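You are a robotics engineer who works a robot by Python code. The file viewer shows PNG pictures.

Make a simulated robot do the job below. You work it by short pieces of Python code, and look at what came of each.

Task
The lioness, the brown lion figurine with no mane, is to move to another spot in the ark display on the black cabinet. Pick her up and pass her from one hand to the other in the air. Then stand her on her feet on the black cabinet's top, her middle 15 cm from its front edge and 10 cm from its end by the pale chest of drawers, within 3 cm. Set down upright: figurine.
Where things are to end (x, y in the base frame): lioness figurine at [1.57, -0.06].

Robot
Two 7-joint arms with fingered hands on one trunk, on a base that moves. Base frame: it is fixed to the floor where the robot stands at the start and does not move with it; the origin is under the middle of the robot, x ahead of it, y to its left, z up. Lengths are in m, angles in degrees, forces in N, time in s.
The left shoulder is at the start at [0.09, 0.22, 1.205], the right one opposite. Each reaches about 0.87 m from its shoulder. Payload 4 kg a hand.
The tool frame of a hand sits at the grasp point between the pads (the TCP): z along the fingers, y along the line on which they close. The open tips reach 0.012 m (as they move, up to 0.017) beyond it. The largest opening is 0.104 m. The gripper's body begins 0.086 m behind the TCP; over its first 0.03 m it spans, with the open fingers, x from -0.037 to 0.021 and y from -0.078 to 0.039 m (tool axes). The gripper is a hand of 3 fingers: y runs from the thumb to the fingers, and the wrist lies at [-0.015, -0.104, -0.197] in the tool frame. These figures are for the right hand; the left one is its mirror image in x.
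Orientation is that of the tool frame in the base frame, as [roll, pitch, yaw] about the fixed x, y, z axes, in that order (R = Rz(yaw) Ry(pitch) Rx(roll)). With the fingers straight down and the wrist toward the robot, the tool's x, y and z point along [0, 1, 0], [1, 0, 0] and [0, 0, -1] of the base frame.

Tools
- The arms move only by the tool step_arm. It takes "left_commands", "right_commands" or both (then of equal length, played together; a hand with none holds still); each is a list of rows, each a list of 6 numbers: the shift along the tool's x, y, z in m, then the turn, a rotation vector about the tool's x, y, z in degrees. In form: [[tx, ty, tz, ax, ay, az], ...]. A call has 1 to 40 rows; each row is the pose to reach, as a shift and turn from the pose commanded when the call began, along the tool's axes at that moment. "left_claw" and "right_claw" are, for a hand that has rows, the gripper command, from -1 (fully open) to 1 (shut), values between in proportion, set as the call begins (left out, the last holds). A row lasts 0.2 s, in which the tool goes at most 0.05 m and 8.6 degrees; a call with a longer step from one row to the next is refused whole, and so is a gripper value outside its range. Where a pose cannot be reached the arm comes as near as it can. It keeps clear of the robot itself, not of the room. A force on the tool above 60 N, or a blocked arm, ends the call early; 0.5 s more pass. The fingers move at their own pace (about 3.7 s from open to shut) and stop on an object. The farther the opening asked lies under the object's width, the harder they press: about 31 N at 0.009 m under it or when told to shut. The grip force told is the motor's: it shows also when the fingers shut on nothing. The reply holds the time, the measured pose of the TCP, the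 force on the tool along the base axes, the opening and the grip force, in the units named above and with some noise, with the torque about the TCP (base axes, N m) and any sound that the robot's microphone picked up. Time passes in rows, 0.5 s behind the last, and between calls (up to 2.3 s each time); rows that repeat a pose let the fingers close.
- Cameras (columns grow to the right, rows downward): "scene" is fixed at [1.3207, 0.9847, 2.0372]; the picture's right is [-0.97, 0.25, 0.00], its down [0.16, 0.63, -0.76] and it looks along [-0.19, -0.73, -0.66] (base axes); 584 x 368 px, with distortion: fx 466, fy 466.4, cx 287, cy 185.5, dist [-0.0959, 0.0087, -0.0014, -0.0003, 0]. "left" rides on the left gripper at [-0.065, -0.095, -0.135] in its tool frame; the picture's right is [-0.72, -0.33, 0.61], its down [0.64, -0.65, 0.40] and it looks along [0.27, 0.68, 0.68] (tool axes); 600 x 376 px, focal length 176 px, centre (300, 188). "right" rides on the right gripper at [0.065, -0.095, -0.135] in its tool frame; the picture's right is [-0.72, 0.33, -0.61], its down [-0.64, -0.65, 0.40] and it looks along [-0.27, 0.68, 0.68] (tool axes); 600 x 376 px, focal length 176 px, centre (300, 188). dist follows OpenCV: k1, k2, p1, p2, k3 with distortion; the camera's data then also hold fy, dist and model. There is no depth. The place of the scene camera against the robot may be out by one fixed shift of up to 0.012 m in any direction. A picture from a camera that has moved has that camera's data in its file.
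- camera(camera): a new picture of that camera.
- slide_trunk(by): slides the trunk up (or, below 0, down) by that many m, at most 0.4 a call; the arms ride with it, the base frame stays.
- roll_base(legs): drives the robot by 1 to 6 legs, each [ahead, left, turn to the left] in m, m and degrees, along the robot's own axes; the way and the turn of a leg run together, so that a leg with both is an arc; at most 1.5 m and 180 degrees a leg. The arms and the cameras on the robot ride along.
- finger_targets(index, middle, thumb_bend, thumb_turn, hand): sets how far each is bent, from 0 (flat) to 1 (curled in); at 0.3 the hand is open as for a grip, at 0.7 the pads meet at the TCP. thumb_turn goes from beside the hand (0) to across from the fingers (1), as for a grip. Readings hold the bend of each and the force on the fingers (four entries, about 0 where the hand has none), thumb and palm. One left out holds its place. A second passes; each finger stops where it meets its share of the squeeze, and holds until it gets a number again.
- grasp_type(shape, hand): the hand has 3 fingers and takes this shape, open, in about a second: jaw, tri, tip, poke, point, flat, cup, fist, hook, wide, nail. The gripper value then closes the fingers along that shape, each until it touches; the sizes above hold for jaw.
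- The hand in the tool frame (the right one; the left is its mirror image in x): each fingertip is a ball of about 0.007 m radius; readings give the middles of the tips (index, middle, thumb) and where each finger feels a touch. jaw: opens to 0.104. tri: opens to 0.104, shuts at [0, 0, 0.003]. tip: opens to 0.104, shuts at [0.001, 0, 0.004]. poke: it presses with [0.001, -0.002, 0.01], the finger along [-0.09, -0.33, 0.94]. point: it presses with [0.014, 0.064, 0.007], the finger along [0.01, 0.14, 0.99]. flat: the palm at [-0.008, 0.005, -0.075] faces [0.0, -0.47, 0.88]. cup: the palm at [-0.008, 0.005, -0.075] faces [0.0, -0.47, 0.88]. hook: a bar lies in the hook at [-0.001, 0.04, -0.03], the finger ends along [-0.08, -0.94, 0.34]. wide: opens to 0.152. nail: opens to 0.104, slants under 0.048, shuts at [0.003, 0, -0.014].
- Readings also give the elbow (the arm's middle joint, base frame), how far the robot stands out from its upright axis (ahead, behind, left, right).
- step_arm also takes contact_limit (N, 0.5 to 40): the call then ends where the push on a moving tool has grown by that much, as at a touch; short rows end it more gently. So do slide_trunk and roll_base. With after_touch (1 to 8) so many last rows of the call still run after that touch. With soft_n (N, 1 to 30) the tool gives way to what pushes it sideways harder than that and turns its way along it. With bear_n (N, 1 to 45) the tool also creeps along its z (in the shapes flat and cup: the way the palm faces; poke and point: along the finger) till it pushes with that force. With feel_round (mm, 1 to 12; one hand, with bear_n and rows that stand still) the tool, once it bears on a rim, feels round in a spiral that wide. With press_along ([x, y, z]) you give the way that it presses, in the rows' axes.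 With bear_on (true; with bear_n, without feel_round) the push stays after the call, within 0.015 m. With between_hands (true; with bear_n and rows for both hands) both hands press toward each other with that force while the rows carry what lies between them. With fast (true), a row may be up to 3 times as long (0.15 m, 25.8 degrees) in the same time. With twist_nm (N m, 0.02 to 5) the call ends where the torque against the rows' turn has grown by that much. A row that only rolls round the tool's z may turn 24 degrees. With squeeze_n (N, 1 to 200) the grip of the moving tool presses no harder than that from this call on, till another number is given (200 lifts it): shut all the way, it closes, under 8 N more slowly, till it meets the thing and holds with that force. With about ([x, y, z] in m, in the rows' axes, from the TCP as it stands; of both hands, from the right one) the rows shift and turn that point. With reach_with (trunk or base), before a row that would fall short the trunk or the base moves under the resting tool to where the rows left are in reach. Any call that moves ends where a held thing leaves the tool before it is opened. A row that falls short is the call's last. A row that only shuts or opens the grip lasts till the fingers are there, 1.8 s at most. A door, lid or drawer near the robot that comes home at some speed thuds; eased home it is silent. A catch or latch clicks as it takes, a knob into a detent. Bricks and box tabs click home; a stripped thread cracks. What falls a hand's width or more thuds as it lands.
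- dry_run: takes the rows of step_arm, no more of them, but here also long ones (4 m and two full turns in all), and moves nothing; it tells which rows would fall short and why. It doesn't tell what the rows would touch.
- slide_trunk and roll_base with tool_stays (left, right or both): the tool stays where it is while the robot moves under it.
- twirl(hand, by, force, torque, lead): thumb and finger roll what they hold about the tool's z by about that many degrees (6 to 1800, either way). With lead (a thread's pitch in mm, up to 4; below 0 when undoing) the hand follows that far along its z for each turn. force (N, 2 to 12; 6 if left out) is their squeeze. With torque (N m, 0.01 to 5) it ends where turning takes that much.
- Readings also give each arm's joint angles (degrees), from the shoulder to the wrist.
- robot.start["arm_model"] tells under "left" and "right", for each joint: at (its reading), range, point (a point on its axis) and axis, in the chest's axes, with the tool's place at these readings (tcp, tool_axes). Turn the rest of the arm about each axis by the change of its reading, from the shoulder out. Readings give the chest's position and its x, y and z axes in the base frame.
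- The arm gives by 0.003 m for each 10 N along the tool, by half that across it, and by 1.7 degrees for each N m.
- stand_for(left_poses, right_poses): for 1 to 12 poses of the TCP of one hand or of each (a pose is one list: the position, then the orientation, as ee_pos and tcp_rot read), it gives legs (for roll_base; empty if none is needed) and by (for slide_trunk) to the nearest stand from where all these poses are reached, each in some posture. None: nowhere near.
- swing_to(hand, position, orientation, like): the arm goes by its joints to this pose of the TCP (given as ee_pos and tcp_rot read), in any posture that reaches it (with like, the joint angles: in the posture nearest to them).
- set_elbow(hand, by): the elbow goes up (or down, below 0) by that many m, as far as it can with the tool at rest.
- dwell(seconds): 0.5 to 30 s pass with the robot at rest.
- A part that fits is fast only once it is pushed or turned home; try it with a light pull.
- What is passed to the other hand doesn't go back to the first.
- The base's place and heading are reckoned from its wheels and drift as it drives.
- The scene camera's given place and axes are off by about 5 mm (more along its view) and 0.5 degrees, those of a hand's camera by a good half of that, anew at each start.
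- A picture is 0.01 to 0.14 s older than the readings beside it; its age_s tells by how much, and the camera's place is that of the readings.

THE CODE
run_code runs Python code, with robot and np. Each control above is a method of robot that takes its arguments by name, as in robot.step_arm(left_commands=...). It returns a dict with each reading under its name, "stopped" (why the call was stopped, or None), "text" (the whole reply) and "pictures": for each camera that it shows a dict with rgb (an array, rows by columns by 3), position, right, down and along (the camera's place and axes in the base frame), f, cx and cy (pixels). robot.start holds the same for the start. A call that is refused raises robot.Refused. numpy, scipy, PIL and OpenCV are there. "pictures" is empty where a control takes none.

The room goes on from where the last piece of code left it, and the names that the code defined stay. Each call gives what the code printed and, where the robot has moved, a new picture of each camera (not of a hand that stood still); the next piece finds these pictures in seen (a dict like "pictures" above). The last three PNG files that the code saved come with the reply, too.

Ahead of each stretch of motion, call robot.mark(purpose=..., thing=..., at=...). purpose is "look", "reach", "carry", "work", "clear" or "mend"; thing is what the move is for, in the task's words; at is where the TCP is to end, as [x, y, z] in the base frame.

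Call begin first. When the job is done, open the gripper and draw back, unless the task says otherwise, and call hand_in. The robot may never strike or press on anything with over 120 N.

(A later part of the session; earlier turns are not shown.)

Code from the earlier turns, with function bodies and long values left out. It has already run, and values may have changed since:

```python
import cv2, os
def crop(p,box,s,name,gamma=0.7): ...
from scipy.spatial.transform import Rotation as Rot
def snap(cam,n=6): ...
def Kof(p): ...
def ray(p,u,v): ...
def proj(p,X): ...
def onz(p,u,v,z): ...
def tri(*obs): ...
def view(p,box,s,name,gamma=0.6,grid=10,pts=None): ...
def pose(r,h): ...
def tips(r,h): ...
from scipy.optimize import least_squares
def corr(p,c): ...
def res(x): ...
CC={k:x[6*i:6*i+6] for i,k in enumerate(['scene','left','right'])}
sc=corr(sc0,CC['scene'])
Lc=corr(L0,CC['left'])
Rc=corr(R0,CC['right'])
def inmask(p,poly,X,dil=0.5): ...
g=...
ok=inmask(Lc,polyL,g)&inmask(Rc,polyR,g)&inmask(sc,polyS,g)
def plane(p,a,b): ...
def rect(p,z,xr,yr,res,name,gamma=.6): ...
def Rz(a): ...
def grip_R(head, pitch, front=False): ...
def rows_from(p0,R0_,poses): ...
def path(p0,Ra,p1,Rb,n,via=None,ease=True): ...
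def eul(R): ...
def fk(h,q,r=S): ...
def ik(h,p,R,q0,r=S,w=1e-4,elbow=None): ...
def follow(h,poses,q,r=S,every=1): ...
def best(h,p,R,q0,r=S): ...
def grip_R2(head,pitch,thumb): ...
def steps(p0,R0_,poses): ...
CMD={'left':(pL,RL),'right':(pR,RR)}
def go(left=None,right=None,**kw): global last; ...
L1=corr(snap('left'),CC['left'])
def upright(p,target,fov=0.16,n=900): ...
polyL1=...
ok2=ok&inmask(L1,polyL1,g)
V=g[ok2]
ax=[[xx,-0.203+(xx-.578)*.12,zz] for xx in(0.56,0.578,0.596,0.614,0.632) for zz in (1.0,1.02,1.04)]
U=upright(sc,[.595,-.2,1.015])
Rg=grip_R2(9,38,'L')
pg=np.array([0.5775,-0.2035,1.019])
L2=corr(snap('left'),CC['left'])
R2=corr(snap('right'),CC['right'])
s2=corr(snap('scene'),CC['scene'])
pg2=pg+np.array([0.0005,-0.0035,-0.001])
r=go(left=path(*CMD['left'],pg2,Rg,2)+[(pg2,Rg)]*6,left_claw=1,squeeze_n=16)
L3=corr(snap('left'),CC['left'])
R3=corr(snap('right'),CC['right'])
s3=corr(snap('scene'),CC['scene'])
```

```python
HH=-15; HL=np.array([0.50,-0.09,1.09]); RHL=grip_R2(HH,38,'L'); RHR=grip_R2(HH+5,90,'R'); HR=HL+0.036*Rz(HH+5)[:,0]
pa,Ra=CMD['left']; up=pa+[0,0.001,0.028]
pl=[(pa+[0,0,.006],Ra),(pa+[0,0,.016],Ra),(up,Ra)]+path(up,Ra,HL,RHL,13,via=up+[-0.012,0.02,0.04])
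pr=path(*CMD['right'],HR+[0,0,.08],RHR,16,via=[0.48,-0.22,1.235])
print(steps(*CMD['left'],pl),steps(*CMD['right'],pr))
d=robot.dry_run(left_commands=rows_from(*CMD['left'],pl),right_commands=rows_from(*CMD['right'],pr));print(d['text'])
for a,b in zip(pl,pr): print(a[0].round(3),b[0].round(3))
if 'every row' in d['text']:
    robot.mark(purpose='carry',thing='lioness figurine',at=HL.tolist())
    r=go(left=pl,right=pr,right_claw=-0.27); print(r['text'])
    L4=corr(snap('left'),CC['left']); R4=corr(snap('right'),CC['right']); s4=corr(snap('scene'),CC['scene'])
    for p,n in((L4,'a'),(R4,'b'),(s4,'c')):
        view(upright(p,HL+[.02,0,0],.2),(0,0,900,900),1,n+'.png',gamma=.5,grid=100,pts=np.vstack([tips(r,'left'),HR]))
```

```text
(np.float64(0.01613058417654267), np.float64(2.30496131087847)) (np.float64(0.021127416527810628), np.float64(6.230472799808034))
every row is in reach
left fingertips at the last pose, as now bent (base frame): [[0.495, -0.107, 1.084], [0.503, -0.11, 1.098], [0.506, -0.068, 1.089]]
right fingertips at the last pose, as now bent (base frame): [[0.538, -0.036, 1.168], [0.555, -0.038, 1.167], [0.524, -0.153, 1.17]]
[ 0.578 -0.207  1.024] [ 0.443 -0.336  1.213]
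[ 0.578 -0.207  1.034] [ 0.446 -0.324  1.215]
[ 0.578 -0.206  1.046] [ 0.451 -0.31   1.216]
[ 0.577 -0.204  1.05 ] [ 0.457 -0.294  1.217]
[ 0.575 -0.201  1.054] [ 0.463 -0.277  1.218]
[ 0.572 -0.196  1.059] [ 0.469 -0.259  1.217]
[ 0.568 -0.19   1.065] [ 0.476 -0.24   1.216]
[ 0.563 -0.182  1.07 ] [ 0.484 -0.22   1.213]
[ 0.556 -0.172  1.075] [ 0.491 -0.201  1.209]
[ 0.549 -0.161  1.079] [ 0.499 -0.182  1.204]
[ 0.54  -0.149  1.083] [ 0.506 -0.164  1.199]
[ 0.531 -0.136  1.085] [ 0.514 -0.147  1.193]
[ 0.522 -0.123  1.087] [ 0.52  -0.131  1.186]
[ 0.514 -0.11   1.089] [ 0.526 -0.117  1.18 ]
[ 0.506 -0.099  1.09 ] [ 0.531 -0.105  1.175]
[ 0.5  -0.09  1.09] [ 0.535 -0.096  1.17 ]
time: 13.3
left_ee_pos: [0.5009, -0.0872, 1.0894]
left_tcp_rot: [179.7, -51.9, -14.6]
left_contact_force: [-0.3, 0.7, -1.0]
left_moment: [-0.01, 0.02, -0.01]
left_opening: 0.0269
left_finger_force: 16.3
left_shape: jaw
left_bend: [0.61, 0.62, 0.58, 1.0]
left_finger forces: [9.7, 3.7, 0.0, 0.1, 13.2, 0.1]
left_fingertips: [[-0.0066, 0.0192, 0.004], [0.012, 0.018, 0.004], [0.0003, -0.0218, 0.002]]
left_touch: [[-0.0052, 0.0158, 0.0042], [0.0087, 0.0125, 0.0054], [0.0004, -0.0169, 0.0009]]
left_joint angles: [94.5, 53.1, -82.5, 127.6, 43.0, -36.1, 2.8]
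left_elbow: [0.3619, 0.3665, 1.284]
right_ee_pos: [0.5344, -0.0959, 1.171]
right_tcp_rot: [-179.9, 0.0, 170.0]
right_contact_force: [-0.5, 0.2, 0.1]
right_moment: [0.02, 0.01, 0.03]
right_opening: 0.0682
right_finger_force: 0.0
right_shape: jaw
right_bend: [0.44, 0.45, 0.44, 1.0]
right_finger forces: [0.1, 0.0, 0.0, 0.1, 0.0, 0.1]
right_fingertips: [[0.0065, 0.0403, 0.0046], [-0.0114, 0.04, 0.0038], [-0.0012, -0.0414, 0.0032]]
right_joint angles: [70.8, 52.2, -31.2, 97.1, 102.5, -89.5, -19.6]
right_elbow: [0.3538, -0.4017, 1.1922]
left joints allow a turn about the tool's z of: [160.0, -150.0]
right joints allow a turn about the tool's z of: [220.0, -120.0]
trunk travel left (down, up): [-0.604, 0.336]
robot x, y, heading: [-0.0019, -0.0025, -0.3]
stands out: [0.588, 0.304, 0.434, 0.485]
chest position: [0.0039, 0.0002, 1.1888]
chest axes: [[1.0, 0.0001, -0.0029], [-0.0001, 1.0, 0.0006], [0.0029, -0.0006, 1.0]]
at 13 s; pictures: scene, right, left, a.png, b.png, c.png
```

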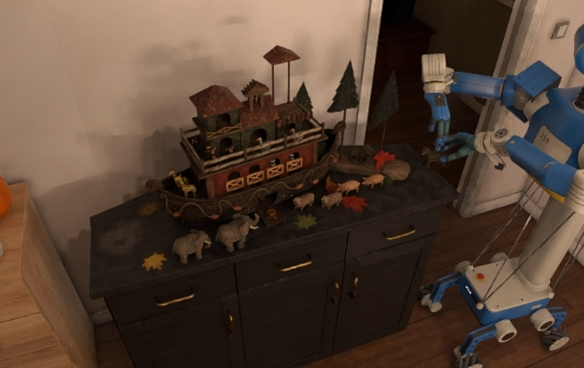

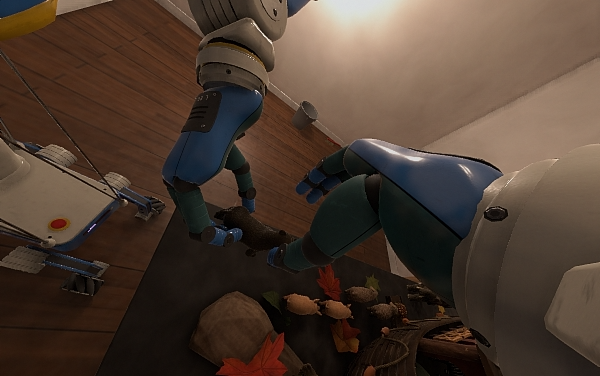

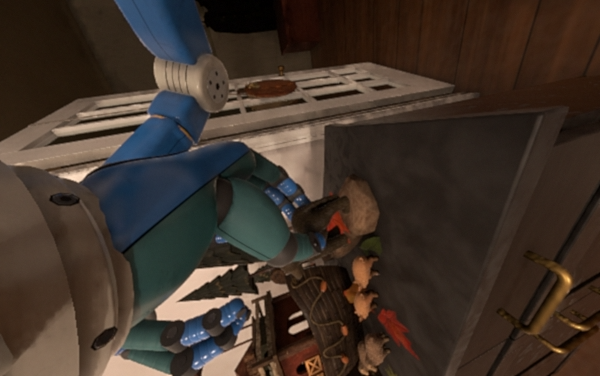

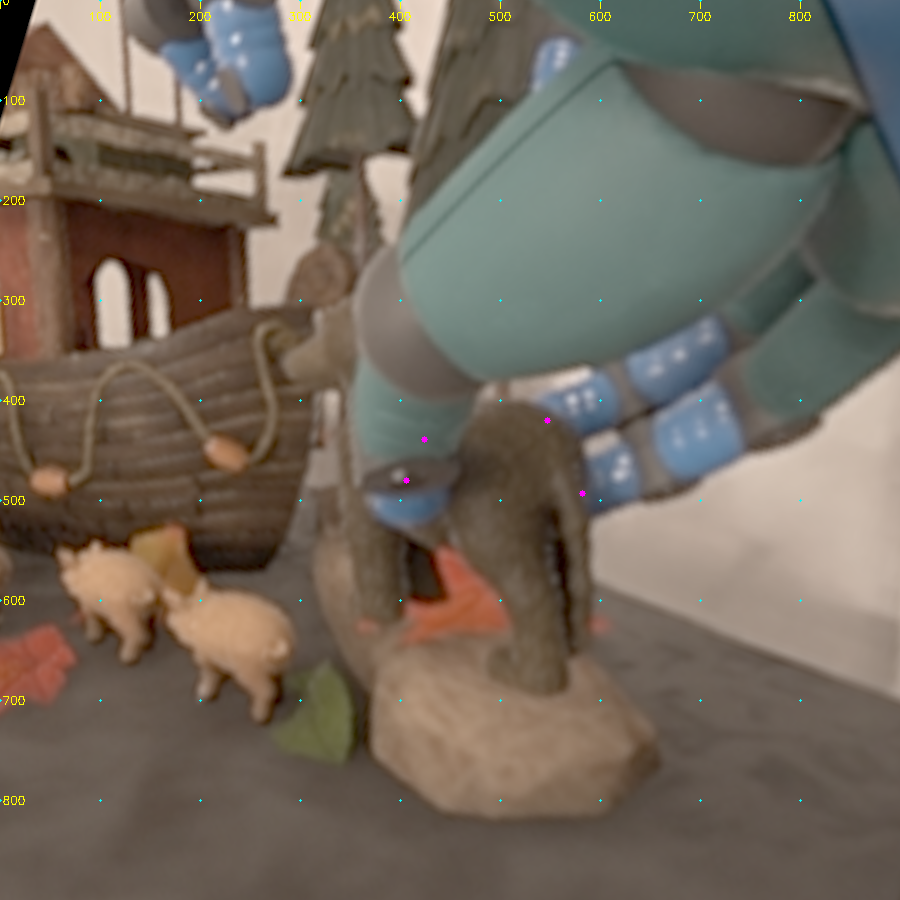

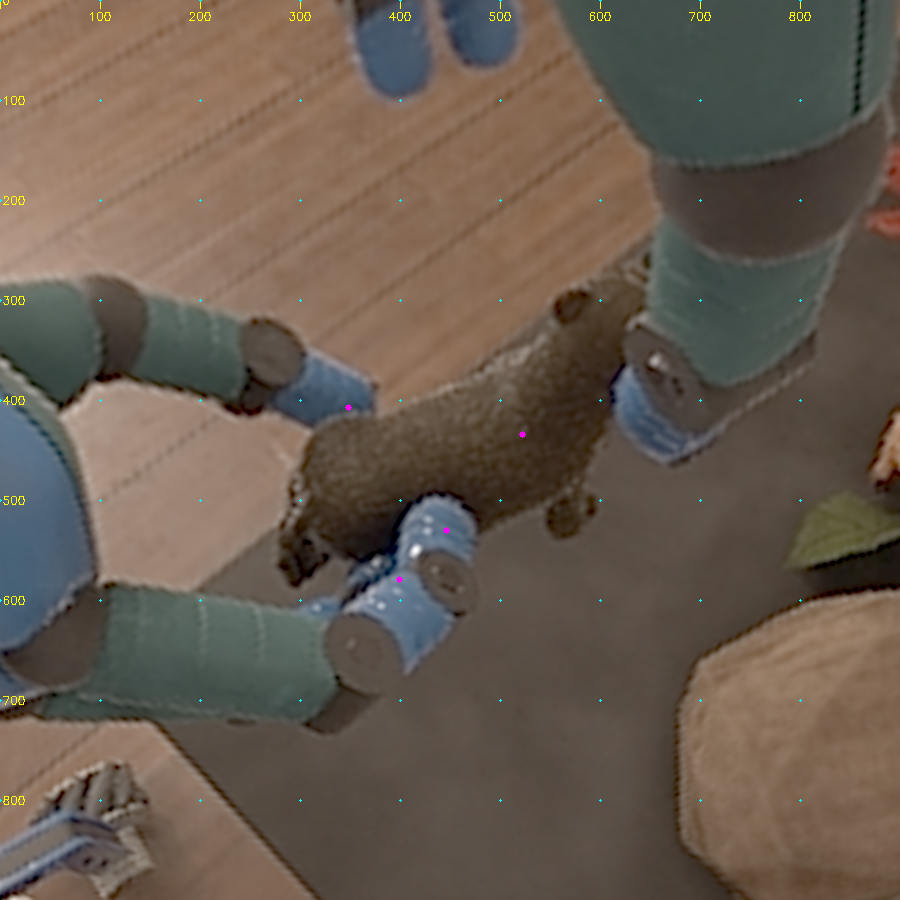

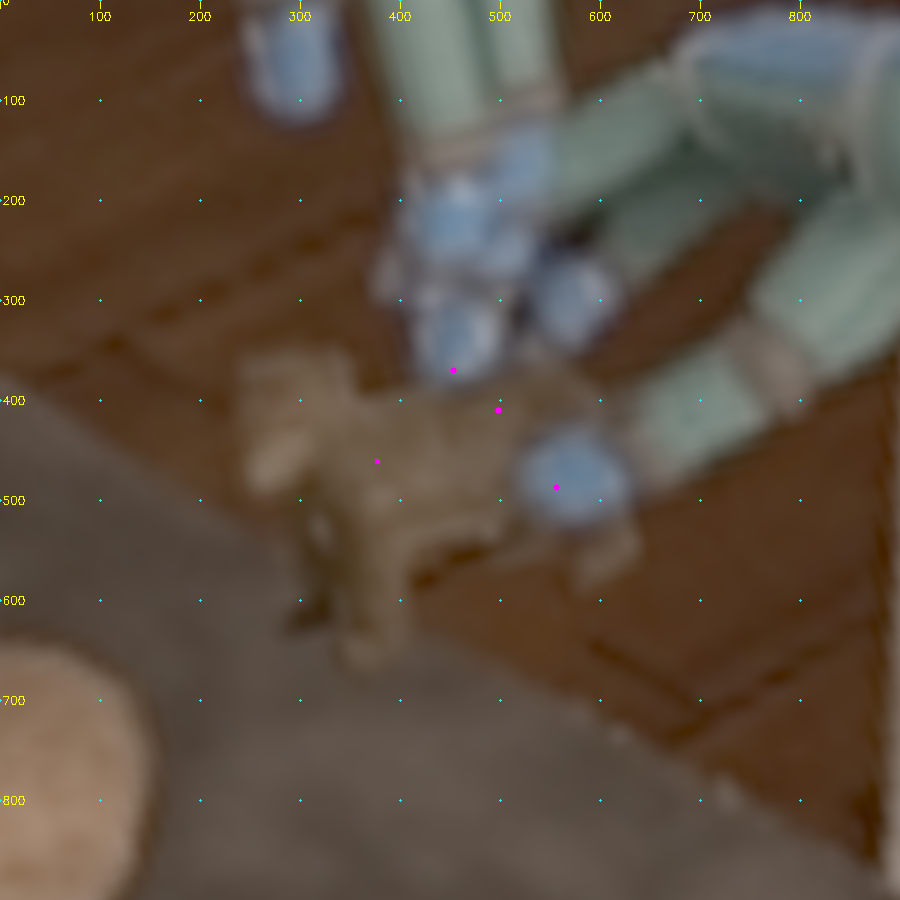

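```python
t0=[.595,-.2,1.015]
uL2=upright(L2,t0,.2);uL1=upright(L1,t0);uLc=upright(Lc,t0);usc=upright(sc,t0);uR2=upright(R2,t0,.2)
M={}
M['FLb']=tri((uL2,378,578),(uL1,372,586),(uLc,333,515),(usc,345,695))
M['HLb']=tri((uL2,520,672),(uL1,515,730),(uLc,580,675))
M['tail']=tri((uL2,555,640),(uLc,620,642),(uL1,565,690))
M['nose']=tri((uL1,252,252),(uLc,127,250))
M['Lear']=tri((uLc,280,232),(uR2,440,225))
for k in M: print(k,M[k])
M={k:v[0] for k,v in M.items()}
M['FRb']=onz(uL2,425,557,M['FLb'][2]);print(M['FRb'])
t4=HL+[.02,0,0];uL4=upright(L4,t4,.2);uR4=upright(R4,t4,.2);us4=upright(s4,t4,.2)
r4=r
def fitpose(obs,x0,anchor=None):
    c0=np.array([0.578,-0.2035,1.018])
    def f(x):
        Rm=Rot.from_euler('xyz',x[3:],degrees=True).as_matrix(); o=[]
        for X,p,u,v,w in obs: o+=list((proj(p,Rm@(X-c0)+x[:3])[0]-[u,v])/w)
        if anchor is not None: o+=list((Rm@(anchor[0]-c0)+x[:3]-anchor[1])/0.002)
        return np.array(o)
    s=least_squares(f,x0,x_scale=[.001]*3+[1]*3); print(s.x.round(4),s.fun.round(1))
    Rm=Rot.from_euler('xyz',s.x[3:],degrees=True).as_matrix()
    return Rm,s.x[:3]-Rm@c0
obs=[(M['FLb'],uL4,382,632,6),(M['HLb'],uL4,545,692,6),(M['nose'],uL4,282,362,6),(M['FRb'],uL4,425,600,8),(M['tail'],uL4,580,652,8),
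(M['Lear'],uR4,572,305,8),(M['FRb']+[.003,0,.003],uR4,570,515,20),(M['FLb'],us4,375,652,10),(M['nose'],us4,268,480,12)]
Ro,to=fitpose(obs,np.r_[HL,0,0,-20],anchor=(np.array([0.578,-0.2035,1.019]),np.array(r4['left_ee_pos'])+[.001,.0015,0]))
body=np.array([[xx,-0.2035+(xx-.578)*.16,1.019] for xx in(0.56,0.578,0.596,0.614,0.632)])
B=body@Ro.T+to; print(B.round(4)); print(tips(r4,'left').round(4))
allp=np.vstack([B,np.array(list(M.values()))@Ro.T+to])
view(uR4,(0,0,900,900),1,'a.png',gamma=.45,grid=100,pts=allp);view(us4,(0,0,900,900),1,'b.png',gamma=.45,grid=100,pts=allp)
```

```text
FLb (array([ 0.6217, -0.1915,  0.977 ]), [[2.4, 1.0], [1.8, 1.8], [-7.2, -0.4], [1.9, -3.4]])
HLb (array([ 0.5615, -0.2015,  0.9769]), [[0.8, -0.8], [-1.2, 1.3], [0.1, -0.5]])
tail (array([ 0.5588, -0.2084,  0.9841]), [[4.6, -3.4], [-1.1, -1.3], [-5.0, 5.0]])
nose (array([ 0.6509, -0.1748,  1.0412]), [[3.2, -1.7], [-2.9, 3.1]])
Lear (array([ 0.6234, -0.1887,  1.0558]), [[2.3, 5.0], [1.5, -3.9]])
[ 0.6340737  -0.20825845  0.977     ]
[  0.4991  -0.0869   1.0892   2.5028   5.4445 -19.1125] [-0.2 -1.6 -0.2  0.4 -0.   0.3 -0.2  0.5  0.4  0.5 -0.3 -0.6  0.7  0.1  0.8  0.2 -2.   0.9 -1.3 -0.6  0.4]
[[ 0.4813 -0.0838  1.0917]
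 [ 0.4992 -0.087   1.0902]
 [ 0.5171 -0.0901  1.0886]
 [ 0.535  -0.0933  1.087 ]
 [ 0.5529 -0.0964  1.0854]]
[[ 0.4951 -0.1055  1.0818]
 [ 0.5065 -0.1073  1.0964]
 [ 0.5082 -0.0666  1.0883]]
at 13 s; pictures: a.png, b.png
```

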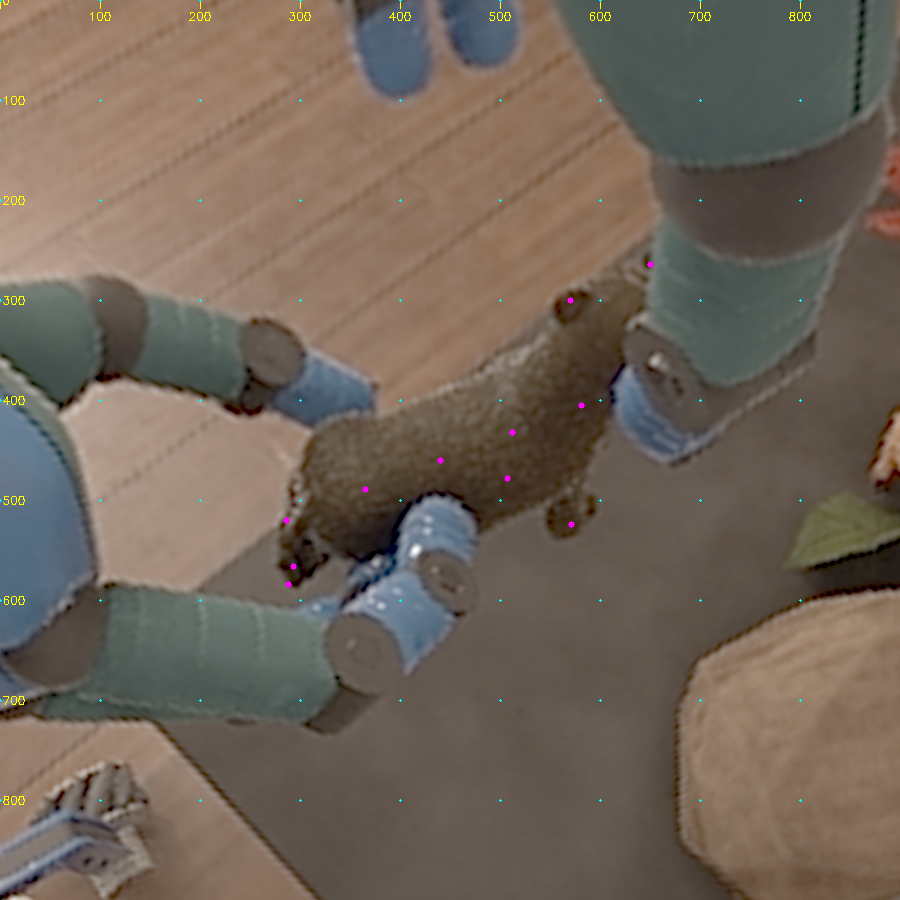

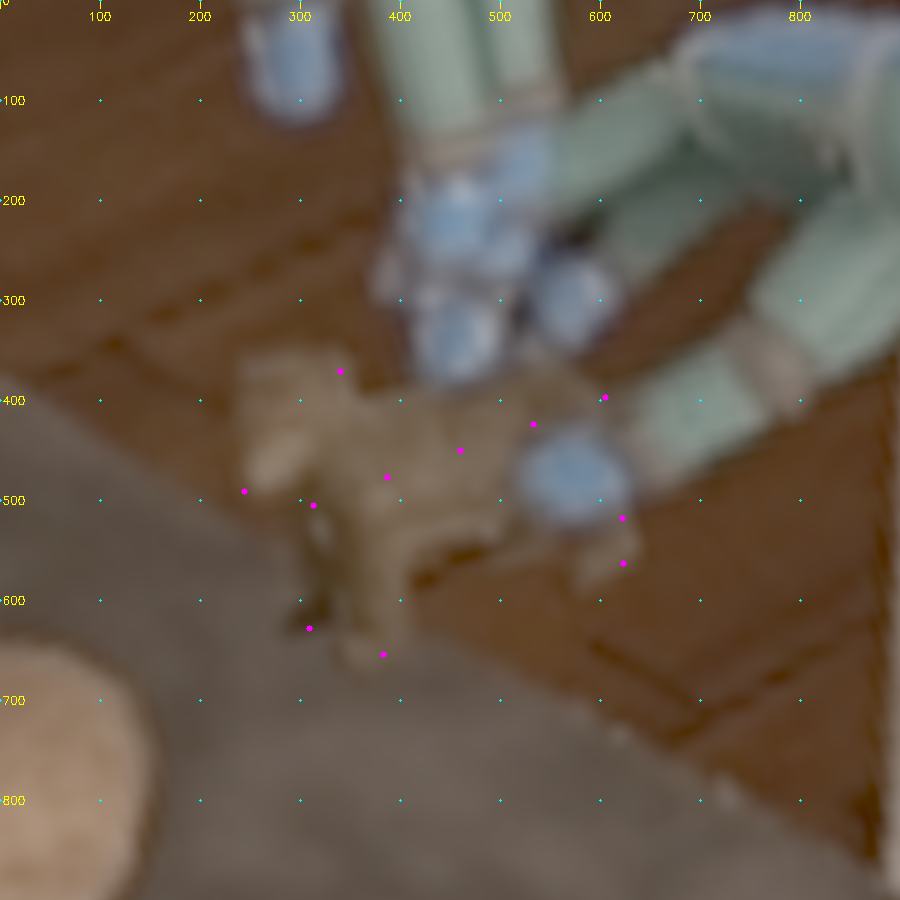

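```python
Gm=np.array([0.6135,-0.198,1.0205]); RGm=grip_R2(9,90,'R')
HR=Ro@Gm+to; RHR=Ro@RGm; print(HR,eul(RHR))
robot.mark(purpose='reach',thing='lioness figurine',at=HR.tolist())
r=go(right=path(*CMD['right'],HR+[.0008,0,-.0007],RHR,8)); print(r['text'])
L5=corr(snap('left'),CC['left']); R5=corr(snap('right'),CC['right']); s5=corr(snap('scene'),CC['scene'])
for p,n in((L5,'a'),(R5,'b'),(s5,'c')):
    view(upright(p,t4,.2),(0,0,900,900),1,n+'.png',gamma=.5,grid=100,pts=np.vstack([tips(r,'right'),allp]))
```

```text
[ 0.53453058 -0.09345249  1.0885284 ] [176.67508989  -4.98601273 169.91325152]
time: 15.2
left_ee_pos: [0.5011, -0.0874, 1.0894]
left_tcp_rot: [179.7, -51.9, -14.6]
left_contact_force: [0.3, 0.8, -1.5]
left_moment: [0.04, 0.05, 0.0]
left_opening: 0.0269
left_finger_force: 15.9
left_shape: jaw
left_bend: [0.61, 0.62, 0.58, 1.0]
left_finger forces: [9.7, 3.8, 0.1, 0.1, 13.2, 0.1]
left_fingertips: [[-0.0066, 0.0192, 0.004], [0.012, 0.018, 0.004], [0.0003, -0.0218, 0.002]]
left_touch: [[-0.0059, 0.0146, 0.004], [0.009, 0.013, 0.005], [-0.0004, -0.0169, 0.0014]]
left_joint angles: [94.5, 53.1, -82.5, 127.6, 42.9, -36.2, 2.8]
left_elbow: [0.3619, 0.3665, 1.284]
right_ee_pos: [0.5354, -0.0913, 1.0876]
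right_tcp_rot: [176.6, -5.0, 170.1]
right_contact_force: [0.6, 0.4, -0.4]
right_moment: [-0.01, 0.01, -0.02]
right_opening: 0.0682
right_finger_force: 0.0
right_shape: jaw
right_bend: [0.44, 0.45, 0.44, 1.0]
right_finger forces: [0.0, 0.0, 0.1, 0.0, 0.1, 0.0]
right_fingertips: [[0.0065, 0.0403, 0.0046], [-0.0114, 0.04, 0.0038], [-0.0012, -0.0414, 0.0032]]
right_joint angles: [59.6, 50.8, -31.6, 98.9, 101.1, -83.1, -23.5]
right_elbow: [0.338, -0.4116, 1.1364]
right joints allow a turn about the tool's z of: [220.0, -140.0]
trunk travel left (down, up): [-0.604, 0.336]
robot x, y, heading: [-0.0019, -0.0025, -0.3]
stands out: [0.601, 0.304, 0.434, 0.495]
chest position: [0.0041, -0.0, 1.1888]
chest axes: [[1.0, 0.0, -0.003], [0.0, 1.0, 0.0007], [0.003, -0.0007, 1.0]]
at 15 s; pictures: scene, right, a.png, b.png, c.png
```

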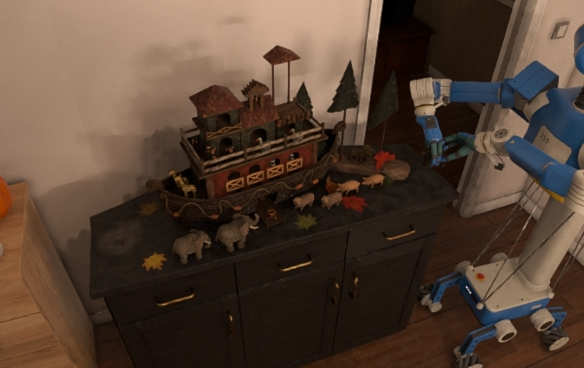

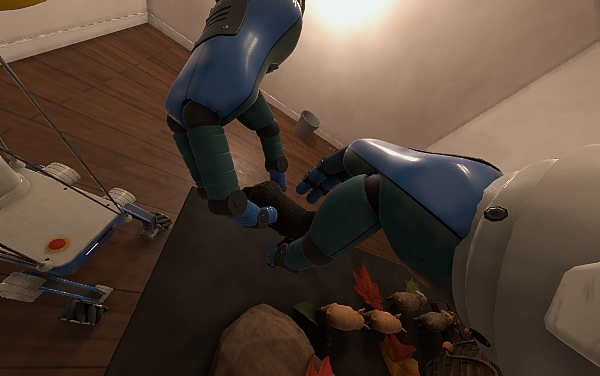

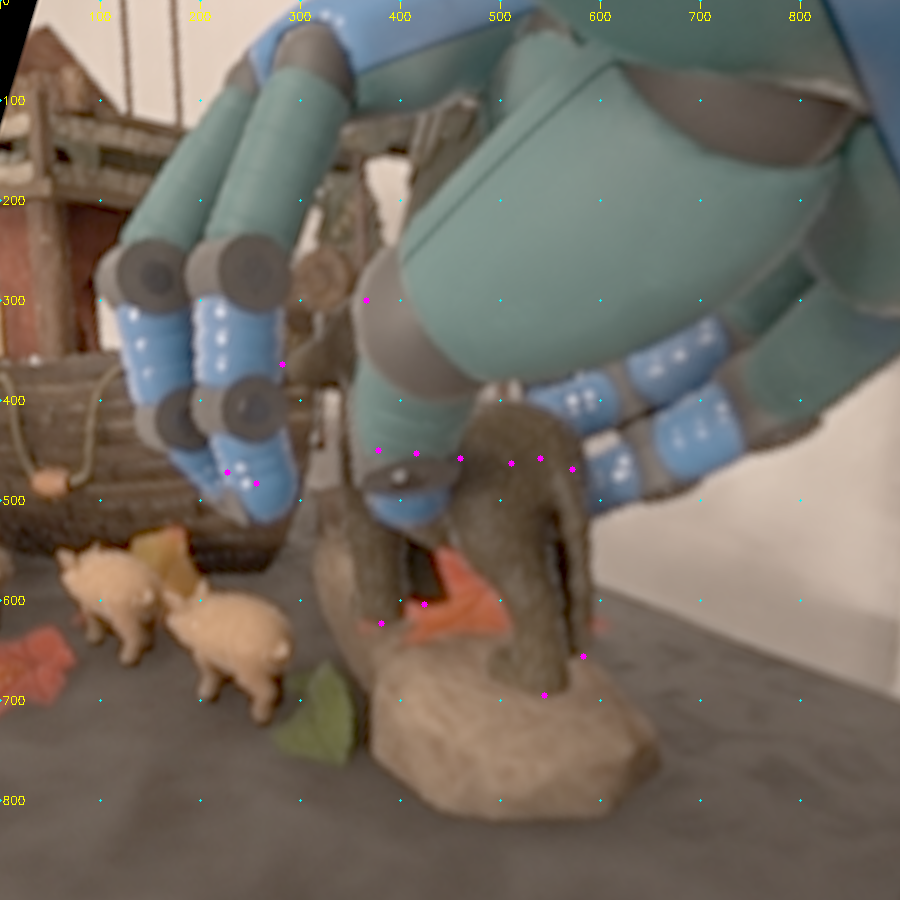

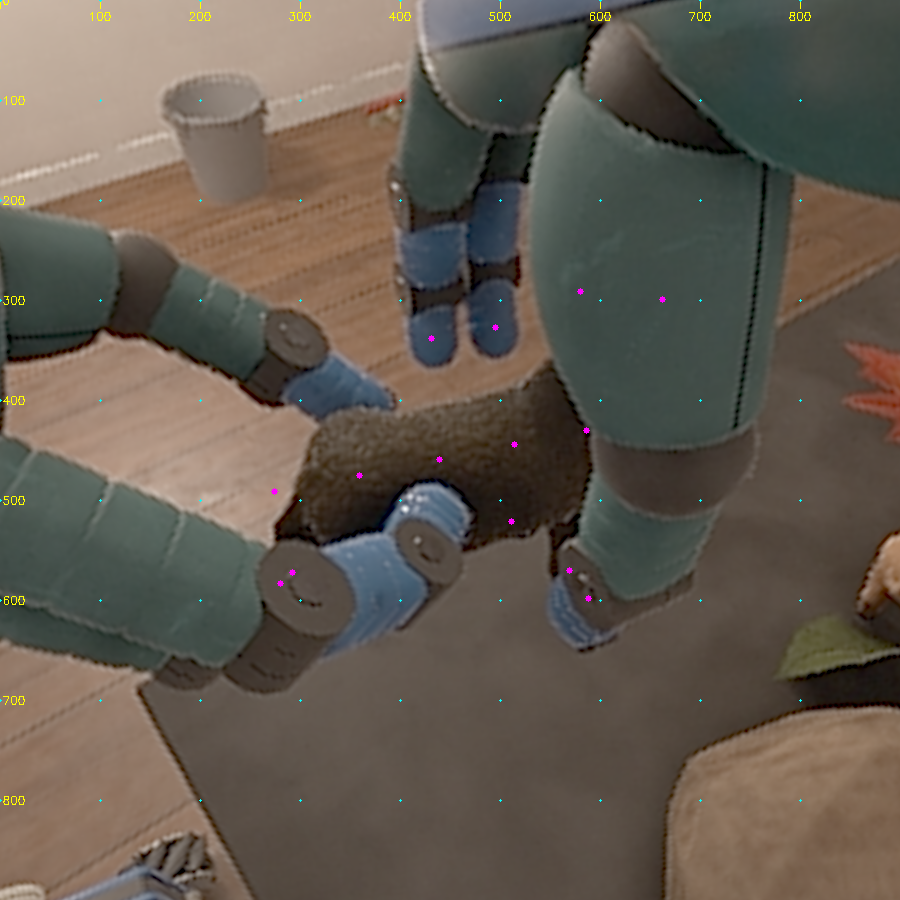

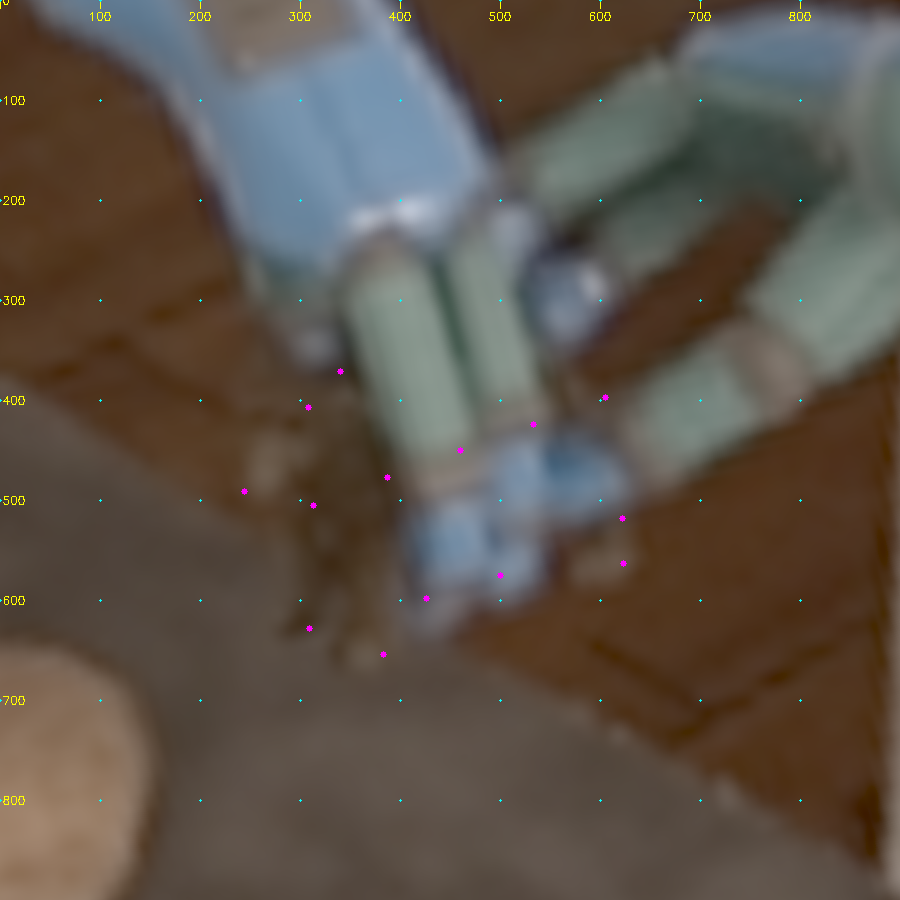

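```python
pc=CMD['right'][0]+np.array([-.0005,-.001,.001])
r=go(right=[(pc,RHR)]*7,right_claw=1,squeeze_n=16); print(r['text'])
L6=corr(snap('left'),CC['left']); R6=corr(snap('right'),CC['right'])
for p,n in((L6,'a'),(R6,'b')):
    view(upright(p,t4,.2),(0,0,900,900),1,n+'.png',gamma=.5,grid=100,pts=np.vstack([tips(r,'right'),allp]))
r6=r
```

```text
time: 17.1
left_ee_pos: [0.5009, -0.0875, 1.0894]
left_tcp_rot: [179.7, -51.9, -14.6]
left_contact_force: [0.3, 0.3, -1.2]
left_mean force: [-0.39, -0.17, -1.52]
left_moment: [-0.03, 0.07, 0.01]
left_opening: 0.0269
left_finger_force: 16.1
left_shape: jaw
left_bend: [0.61, 0.62, 0.58, 1.0]
left_finger forces: [9.7, 5.2, 0.0, 0.0, 13.7, 0.1]
left_fingertips: [[-0.0066, 0.0192, 0.004], [0.0099, 0.0175, 0.0044], [0.0, -0.0218, 0.0034]]
left_touch: [[-0.0058, 0.0149, 0.0042], [0.009, 0.014, 0.004], [-0.0002, -0.0171, 0.0004]]
left_joint angles: [94.5, 53.1, -82.5, 127.6, 42.9, -36.1, 2.8]
left_elbow: [0.3619, 0.3665, 1.284]
right_ee_pos: [0.5346, -0.0919, 1.0891]
right_tcp_rot: [176.6, -5.0, 170.1]
right_contact_force: [-0.3, 1.1, -0.4]
right_mean force: [0.16, 0.11, 0.06]
right_moment: [0.03, -0.03, -0.02]
right_opening: 0.0285
right_finger_force: 16.3
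right_shape: jaw
right_bend: [0.61, 0.6, 0.57, 1.0]
right_finger forces: [2.6, 1.9, 0.0, 0.0, 4.2, 0.0]
right_fingertips: [[0.0053, 0.0196, 0.0044], [-0.0111, 0.0201, 0.0042], [0.0005, -0.0257, 0.0034]]
right_touch: [[0.0058, 0.0133, 0.0052], [-0.0106, 0.0131, 0.0049], [0.0006, -0.02, 0.0026]]
right_joint angles: [59.7, 50.9, -31.6, 99.0, 101.2, -83.2, -23.3]
right_elbow: [0.335, -0.4127, 1.139]
right joints allow a turn about the tool's z of: [220.0, -140.0]
trunk travel left (down, up): [-0.604, 0.336]
robot x, y, heading: [-0.0019, -0.0025, -0.3]
stands out: [0.6, 0.304, 0.434, 0.495]
chest position: [0.0041, 0.0002, 1.1888]
chest axes: [[1.0, 0.0, -0.003], [0.0, 1.0, 0.0006], [0.003, -0.0006, 1.0]]
at 17 s; pictures: scene, right, a.png, b.png
```

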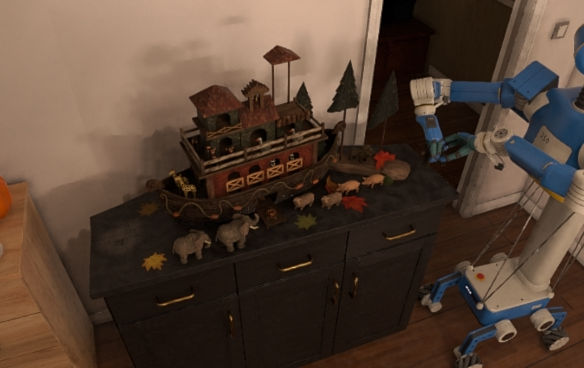

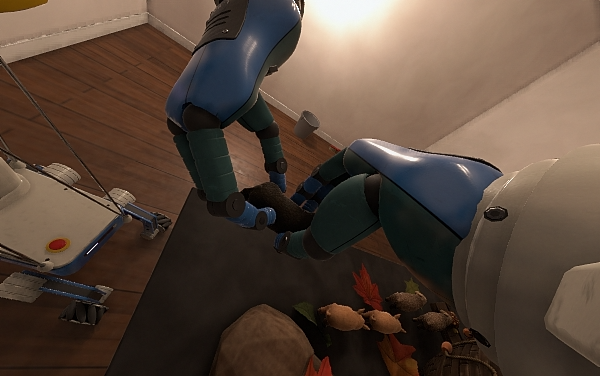

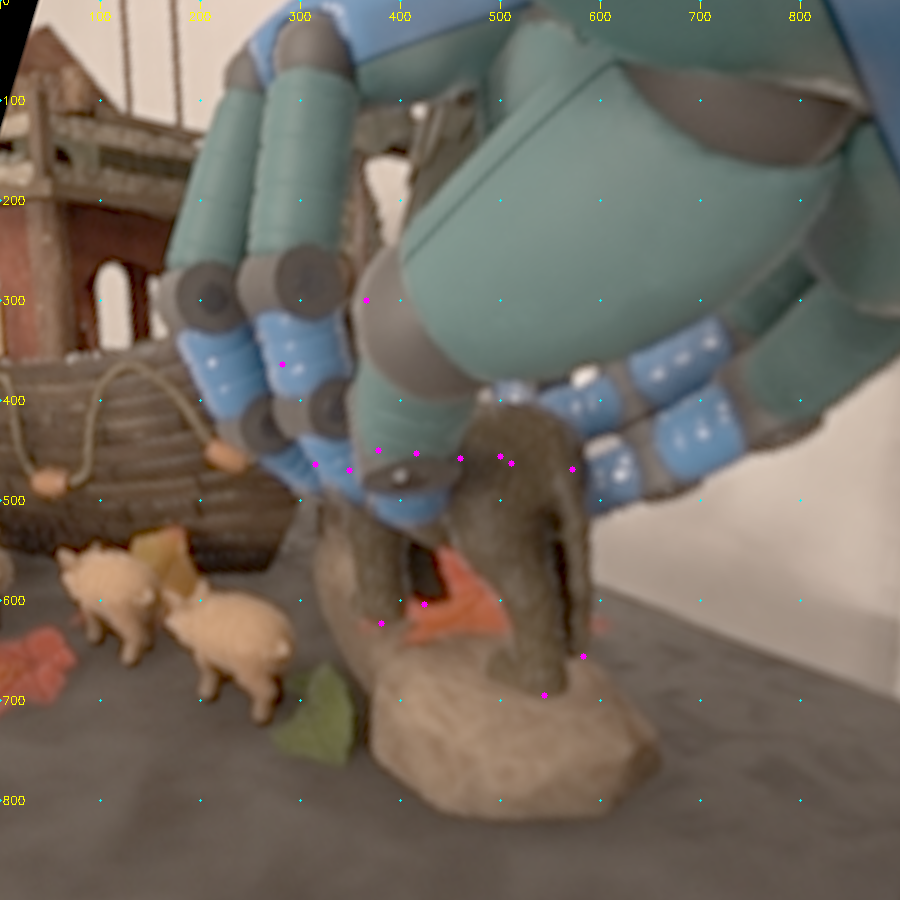

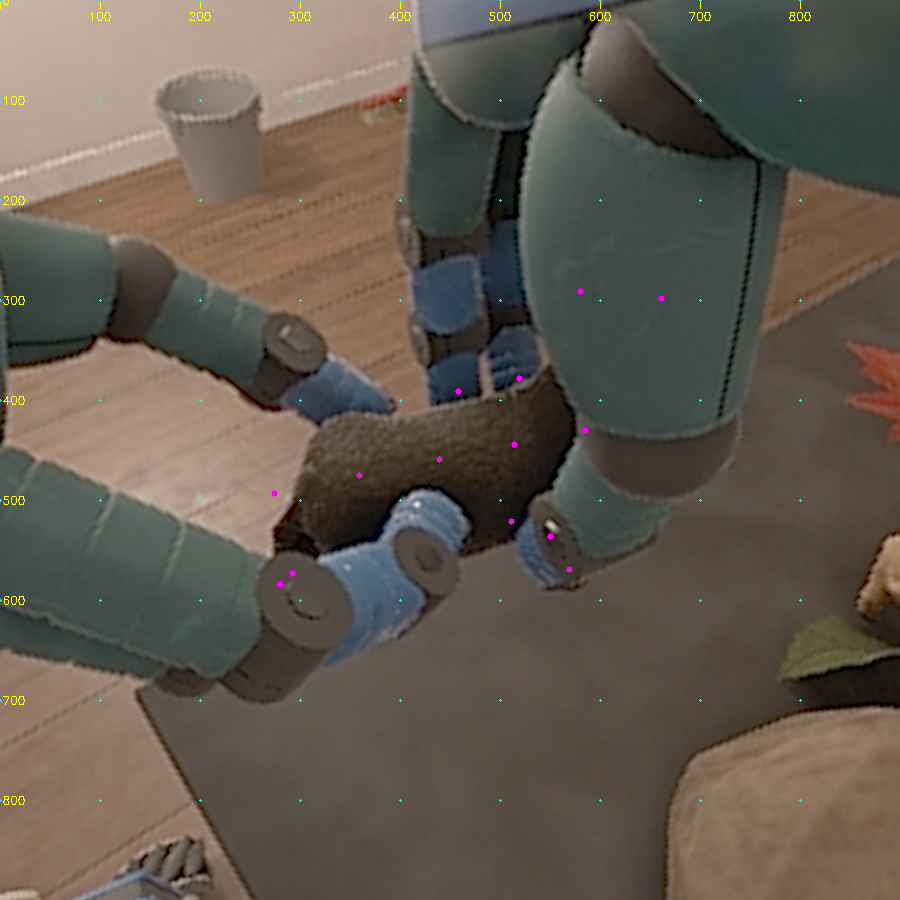

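```python
r=robot.camera(camera='right'); print(r['text'])
```

```text
taken
at 17 s; pictures: none, as the robot has not moved
```

```python
r=robot.dwell(seconds=0.5); last=r
for k in r:
    if any(s in k for s in('force','touch','opening','tips')): print(k,r[k])
```

```text
left_contact_force [-0.4, 0.2, -0.6]
left_mean force [-0.15, 0.27, -1.18]
left_opening 0.0269
left_finger_force 16.4
left_finger forces [9.6, 5.2, 0.0, 0.0, 13.9, 0.0]
left_fingertips [[-0.0066, 0.0192, 0.004], [0.0102, 0.0183, 0.0029], [0.0, -0.0218, 0.0034]]
left_touch [[-0.006, 0.0151, 0.004], [0.009, 0.0137, 0.0051], [-0.0004, -0.0169, 0.0014]]
right_contact_force [0.0, 1.0, 0.3]
right_mean force [0.4, 0.19, 0.3]
right_opening 0.0256
right_finger_force 15.5
right_finger forces [9.6, 5.7, 0.0, 0.0, 15.5, 0.0]
right_fingertips [[0.0064, 0.0185, 0.0037], [-0.0108, 0.0188, 0.0041], [-0.0003, -0.0247, 0.0031]]
right_touch [[0.0058, 0.014, 0.0049], [-0.0098, 0.015, 0.0035], [-0.0007, -0.0203, 0.004]]
at 18 s; pictures: scene
```

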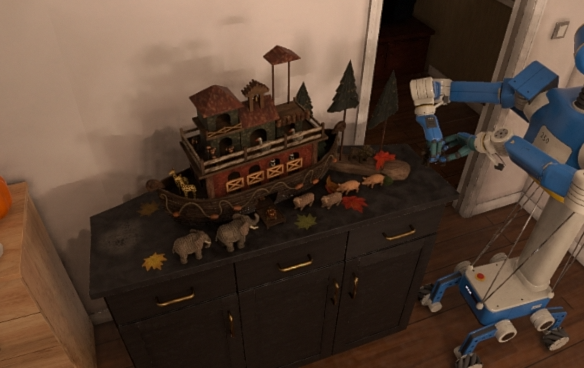

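```python
pa,Ra=CMD['left']; back=pa-0.055*Ra[:,2]
parkL=np.array([0.46,0.17,1.13]); RparkL=grip_R2(55,50,'L')
pl=[(pa,Ra)]*4+path(pa,Ra,back,Ra,4,ease=False)+path(back,Ra,parkL,RparkL,13,via=back+[-.03,.05,.02])
print(steps(pa,Ra,pl)); d=robot.dry_run(left_commands=rows_from(pa,Ra,pl)); print(d['text'])
follow('left',pl,last['left_joint angles'],last,every=3)
for p,R in pl[4:14]: print(p.round(3),(p+R@[.011,.04,.004]).round(3),(p+R@[-.006,.04,.004]).round(3))
print('rump',(Ro@np.array([0.558,-0.206,1.025])+to).round(3))
print(robot.stand_for(right_poses=[[1.56,-0.064,0.995,*eul(grip_R2(-165,90,'R'))]]))
```

```text
(np.float64(0.027875174955998956), np.float64(6.808430043084522))
left hand would fall short: row 17, 18, 19, 20, 21 (row 17: joint 4, 6 at its end (1 is at the shoulder); short by 0.028 m and 6.0 degrees; another posture of the arm reaches the last pose; with reach_with the robot looks for a place from which the rows are in reach)
left fingertips at the last pose, as now bent (base frame): [[0.473, 0.159, 1.123], [0.479, 0.169, 1.134], [0.442, 0.185, 1.128]]
1 [ 95.  52. -83. 127.  43. -36.   3.] 0.0 elbow [0.37 0.36 1.28] wrist [0.39 0.05 1.22]
4 [ 95.  52. -83. 127.  43. -36.   3.] 0.0 elbow [0.37 0.36 1.28] wrist [0.39 0.05 1.22]
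7 [ 98.  55. -80. 133.  46. -40.   5.] 0.0 elbow [0.36 0.37 1.3 ] wrist [0.35 0.06 1.25]
10 [ 99.  56. -78. 138.  46. -50.  14.] 0.0 elbow [0.36 0.37 1.31] wrist [0.32 0.06 1.26]
13 [102.  56. -76. 142.  48. -67.  29.] 0.0 elbow [0.35 0.37 1.33] wrist [0.29 0.06 1.27]
16 [  63.   33.  -36.  144.   37. -115.    9.] 0.0004 elbow [0.38 0.33 1.1 ] wrist [0.28 0.08 1.28]
19 [  67.   50.  -37.  144.   47. -115.   25.] 0.0052 elbow [0.36 0.4  1.16] wrist [0.3  0.11 1.29]
21 [  64.   56.  -35.  144.   49. -115.   27.] 0.0023 elbow [0.33 0.43 1.17] wrist [0.31 0.13 1.29]
[ 0.49  -0.087  1.098] [ 0.489 -0.128  1.105] [ 0.479 -0.126  1.091]
[ 0.479 -0.084  1.107] [ 0.478 -0.126  1.113] [ 0.468 -0.123  1.1  ]
[ 0.469 -0.082  1.115] [ 0.468 -0.123  1.122] [ 0.458 -0.12   1.108]
[ 0.458 -0.079  1.124] [ 0.457 -0.12   1.13 ] [ 0.447 -0.117  1.117]
[ 0.455 -0.074  1.126] [ 0.457 -0.115  1.132] [ 0.447 -0.113  1.119]
[ 0.452 -0.066  1.128] [ 0.457 -0.107  1.134] [ 0.446 -0.106  1.121]
[ 0.449 -0.056  1.13 ] [ 0.458 -0.096  1.137] [ 0.447 -0.096  1.124]
[ 0.447 -0.042  1.132] [ 0.459 -0.081  1.139] [ 0.448 -0.082  1.126]
[ 0.445 -0.024  1.134] [ 0.462 -0.061  1.141] [ 0.451 -0.064  1.128]
[ 0.444 -0.003  1.135] [ 0.465 -0.038  1.142] [ 0.454 -0.042  1.129]
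rump [ 0.48  -0.083  1.098]
{'stopped': None, 'text': 'legs: [[0.975, 0.375, 0.0]]\nby: 0.0', 'legs': [[0.975, 0.375, 0.0]], 'by': 0.0, 'pictures': {}}
at 18 s; pictures: scene
```

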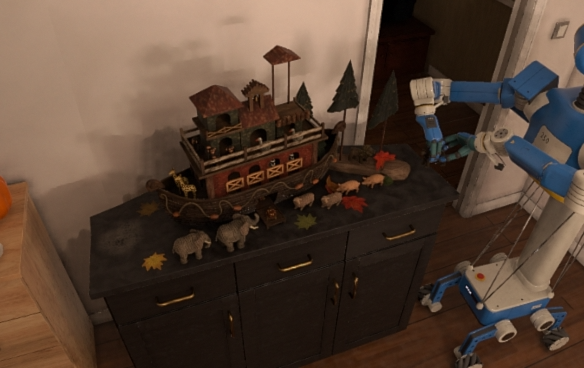

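```python
pa,Ra=CMD['left']; back=pa-0.052*Ra[:,2]
parkL=np.array([0.50,0.13,1.13]); RparkL=grip_R2(-10,45,'L')
pl=[(pa,Ra)]*4+path(pa,Ra,back,Ra,4,ease=False)+path(back,Ra,parkL,RparkL,10,via=back+[-.025,.06,.02])
pb,Rb=CMD['right']; carR=np.array([0.555,-0.105,1.12]); RcarR=grip_R2(-50,90,'R')
pr=[(pb,Rb)]*8+path(pb,Rb,carR,RcarR,10)
print(steps(pa,Ra,pl),steps(pb,Rb,pr)); d=robot.dry_run(left_commands=rows_from(pa,Ra,pl),right_commands=rows_from(pb,Rb,pr)); print(d['text'])
for (p,R),(p_,R_) in list(zip(pl,pr))[7:]:
    cam=p_+R_@[.065,-.095,-.135]
    print(min(np.linalg.norm(cam-(p+R@v)) for v in ([.015,.03,-.075],[.01,-.02,-.11],[.015,-.07,-.15],[.015,-.104,-.197])).round(3))
if 'every row' in d['text']:
    robot.mark(purpose='clear',thing='lioness figurine',at=parkL.tolist())
    r=go(left=pl,right=pr,left_claw=-0.3); print(r['text'])
    L7=corr(snap('left'),CC['left']); R7=corr(snap('right'),CC['right']); s7=corr(snap('scene'),CC['scene']); r7=r
    p6,R6_=pose(r6,'right'); Rrel=R6_.T@Ro; trel=R6_.T@(to-p6)
    p7,R7_=pose(r,'right'); MP=np.vstack([body,np.array(list(M.values()))])
    ap=(MP@Rrel.T+trel)@R7_.T+p7
    for p,n in((L7,'a'),(R7,'b'),(s7,'c')):
        view(upright(p,carR,.2),(0,0,900,900),1,n+'.png',gamma=.5,grid=100,pts=ap)
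```

```text
(np.float64(0.02982145233652076), np.float64(1.0664641028651909)) (np.float64(0.004786021045537785), np.float64(4.984683131956955))
every row is in reach
left fingertips at the last pose, as now bent (base frame): [[0.494, 0.113, 1.123], [0.505, 0.112, 1.135], [0.505, 0.153, 1.128]]
right fingertips at the last pose, as now bent (base frame): [[0.563, -0.087, 1.118], [0.575, -0.099, 1.118], [0.534, -0.119, 1.119]]
0.117
0.12
0.124
0.13
0.139
0.151
0.166
0.183
0.202
0.219
0.233
time: 23.1
left_ee_pos: [0.4968, 0.133, 1.1309]
left_tcp_rot: [179.7, -44.9, -9.7]
left_contact_force: [0.3, 0.7, -0.2]
left_moment: [0.01, 0.03, 0.0]
left_opening: 0.0672
left_finger_force: 0.0
left_shape: jaw
left_bend: [0.44, 0.44, 0.45, 0.99]
left_finger forces: [0.0, 0.0, 0.1, 0.0, 0.1, 0.1]
left_fingertips: [[-0.0062, 0.0408, 0.0043], [0.0109, 0.0411, 0.0039], [0.0, -0.0414, 0.0036]]
left_joint angles: [99.7, 95.3, -89.0, 133.7, 110.1, -26.1, -61.0]
left_elbow: [0.1866, 0.5032, 1.3189]
right_ee_pos: [0.5538, -0.1019, 1.122]
right_tcp_rot: [-179.7, 0.1, 130.0]
right_contact_force: [-0.8, 0.0, -1.8]
right_moment: [-0.02, 0.01, 0.01]
right_opening: 0.0255
right_finger_force: 15.7
right_shape: jaw
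right_bend: [0.62, 0.61, 0.57, 1.0]
right_finger forces: [10.0, 5.6, 0.1, 0.1, 16.2, 0.0]
right_fingertips: [[0.0068, 0.0179, 0.004], [-0.0108, 0.0188, 0.0041], [-0.0003, -0.0247, 0.0031]]
right_touch: [[0.0066, 0.0135, 0.0053], [-0.0101, 0.0146, 0.0045], [-0.0005, -0.0209, 0.0032]]
right_joint angles: [67.1, 57.8, -37.2, 111.0, 79.0, -81.3, 23.0]
right_elbow: [0.3328, -0.4297, 1.1855]
left joints allow a turn about the tool's z of: [210.0, -10.0]
right joints allow a turn about the tool's z of: [180.0, -170.0]
trunk travel left (down, up): [-0.604, 0.336]
robot x, y, heading: [-0.0019, -0.0025, -0.3]
stands out: [0.611, 0.304, 0.583, 0.506]
chest position: [0.0025, -0.0001, 1.1886]
chest axes: [[1.0, 0.0001, -0.0026], [-0.0001, 1.0, -0.0004], [0.0026, 0.0004, 1.0]]
at 23 s; pictures: scene, right, left, a.png, b.png, c.png
```

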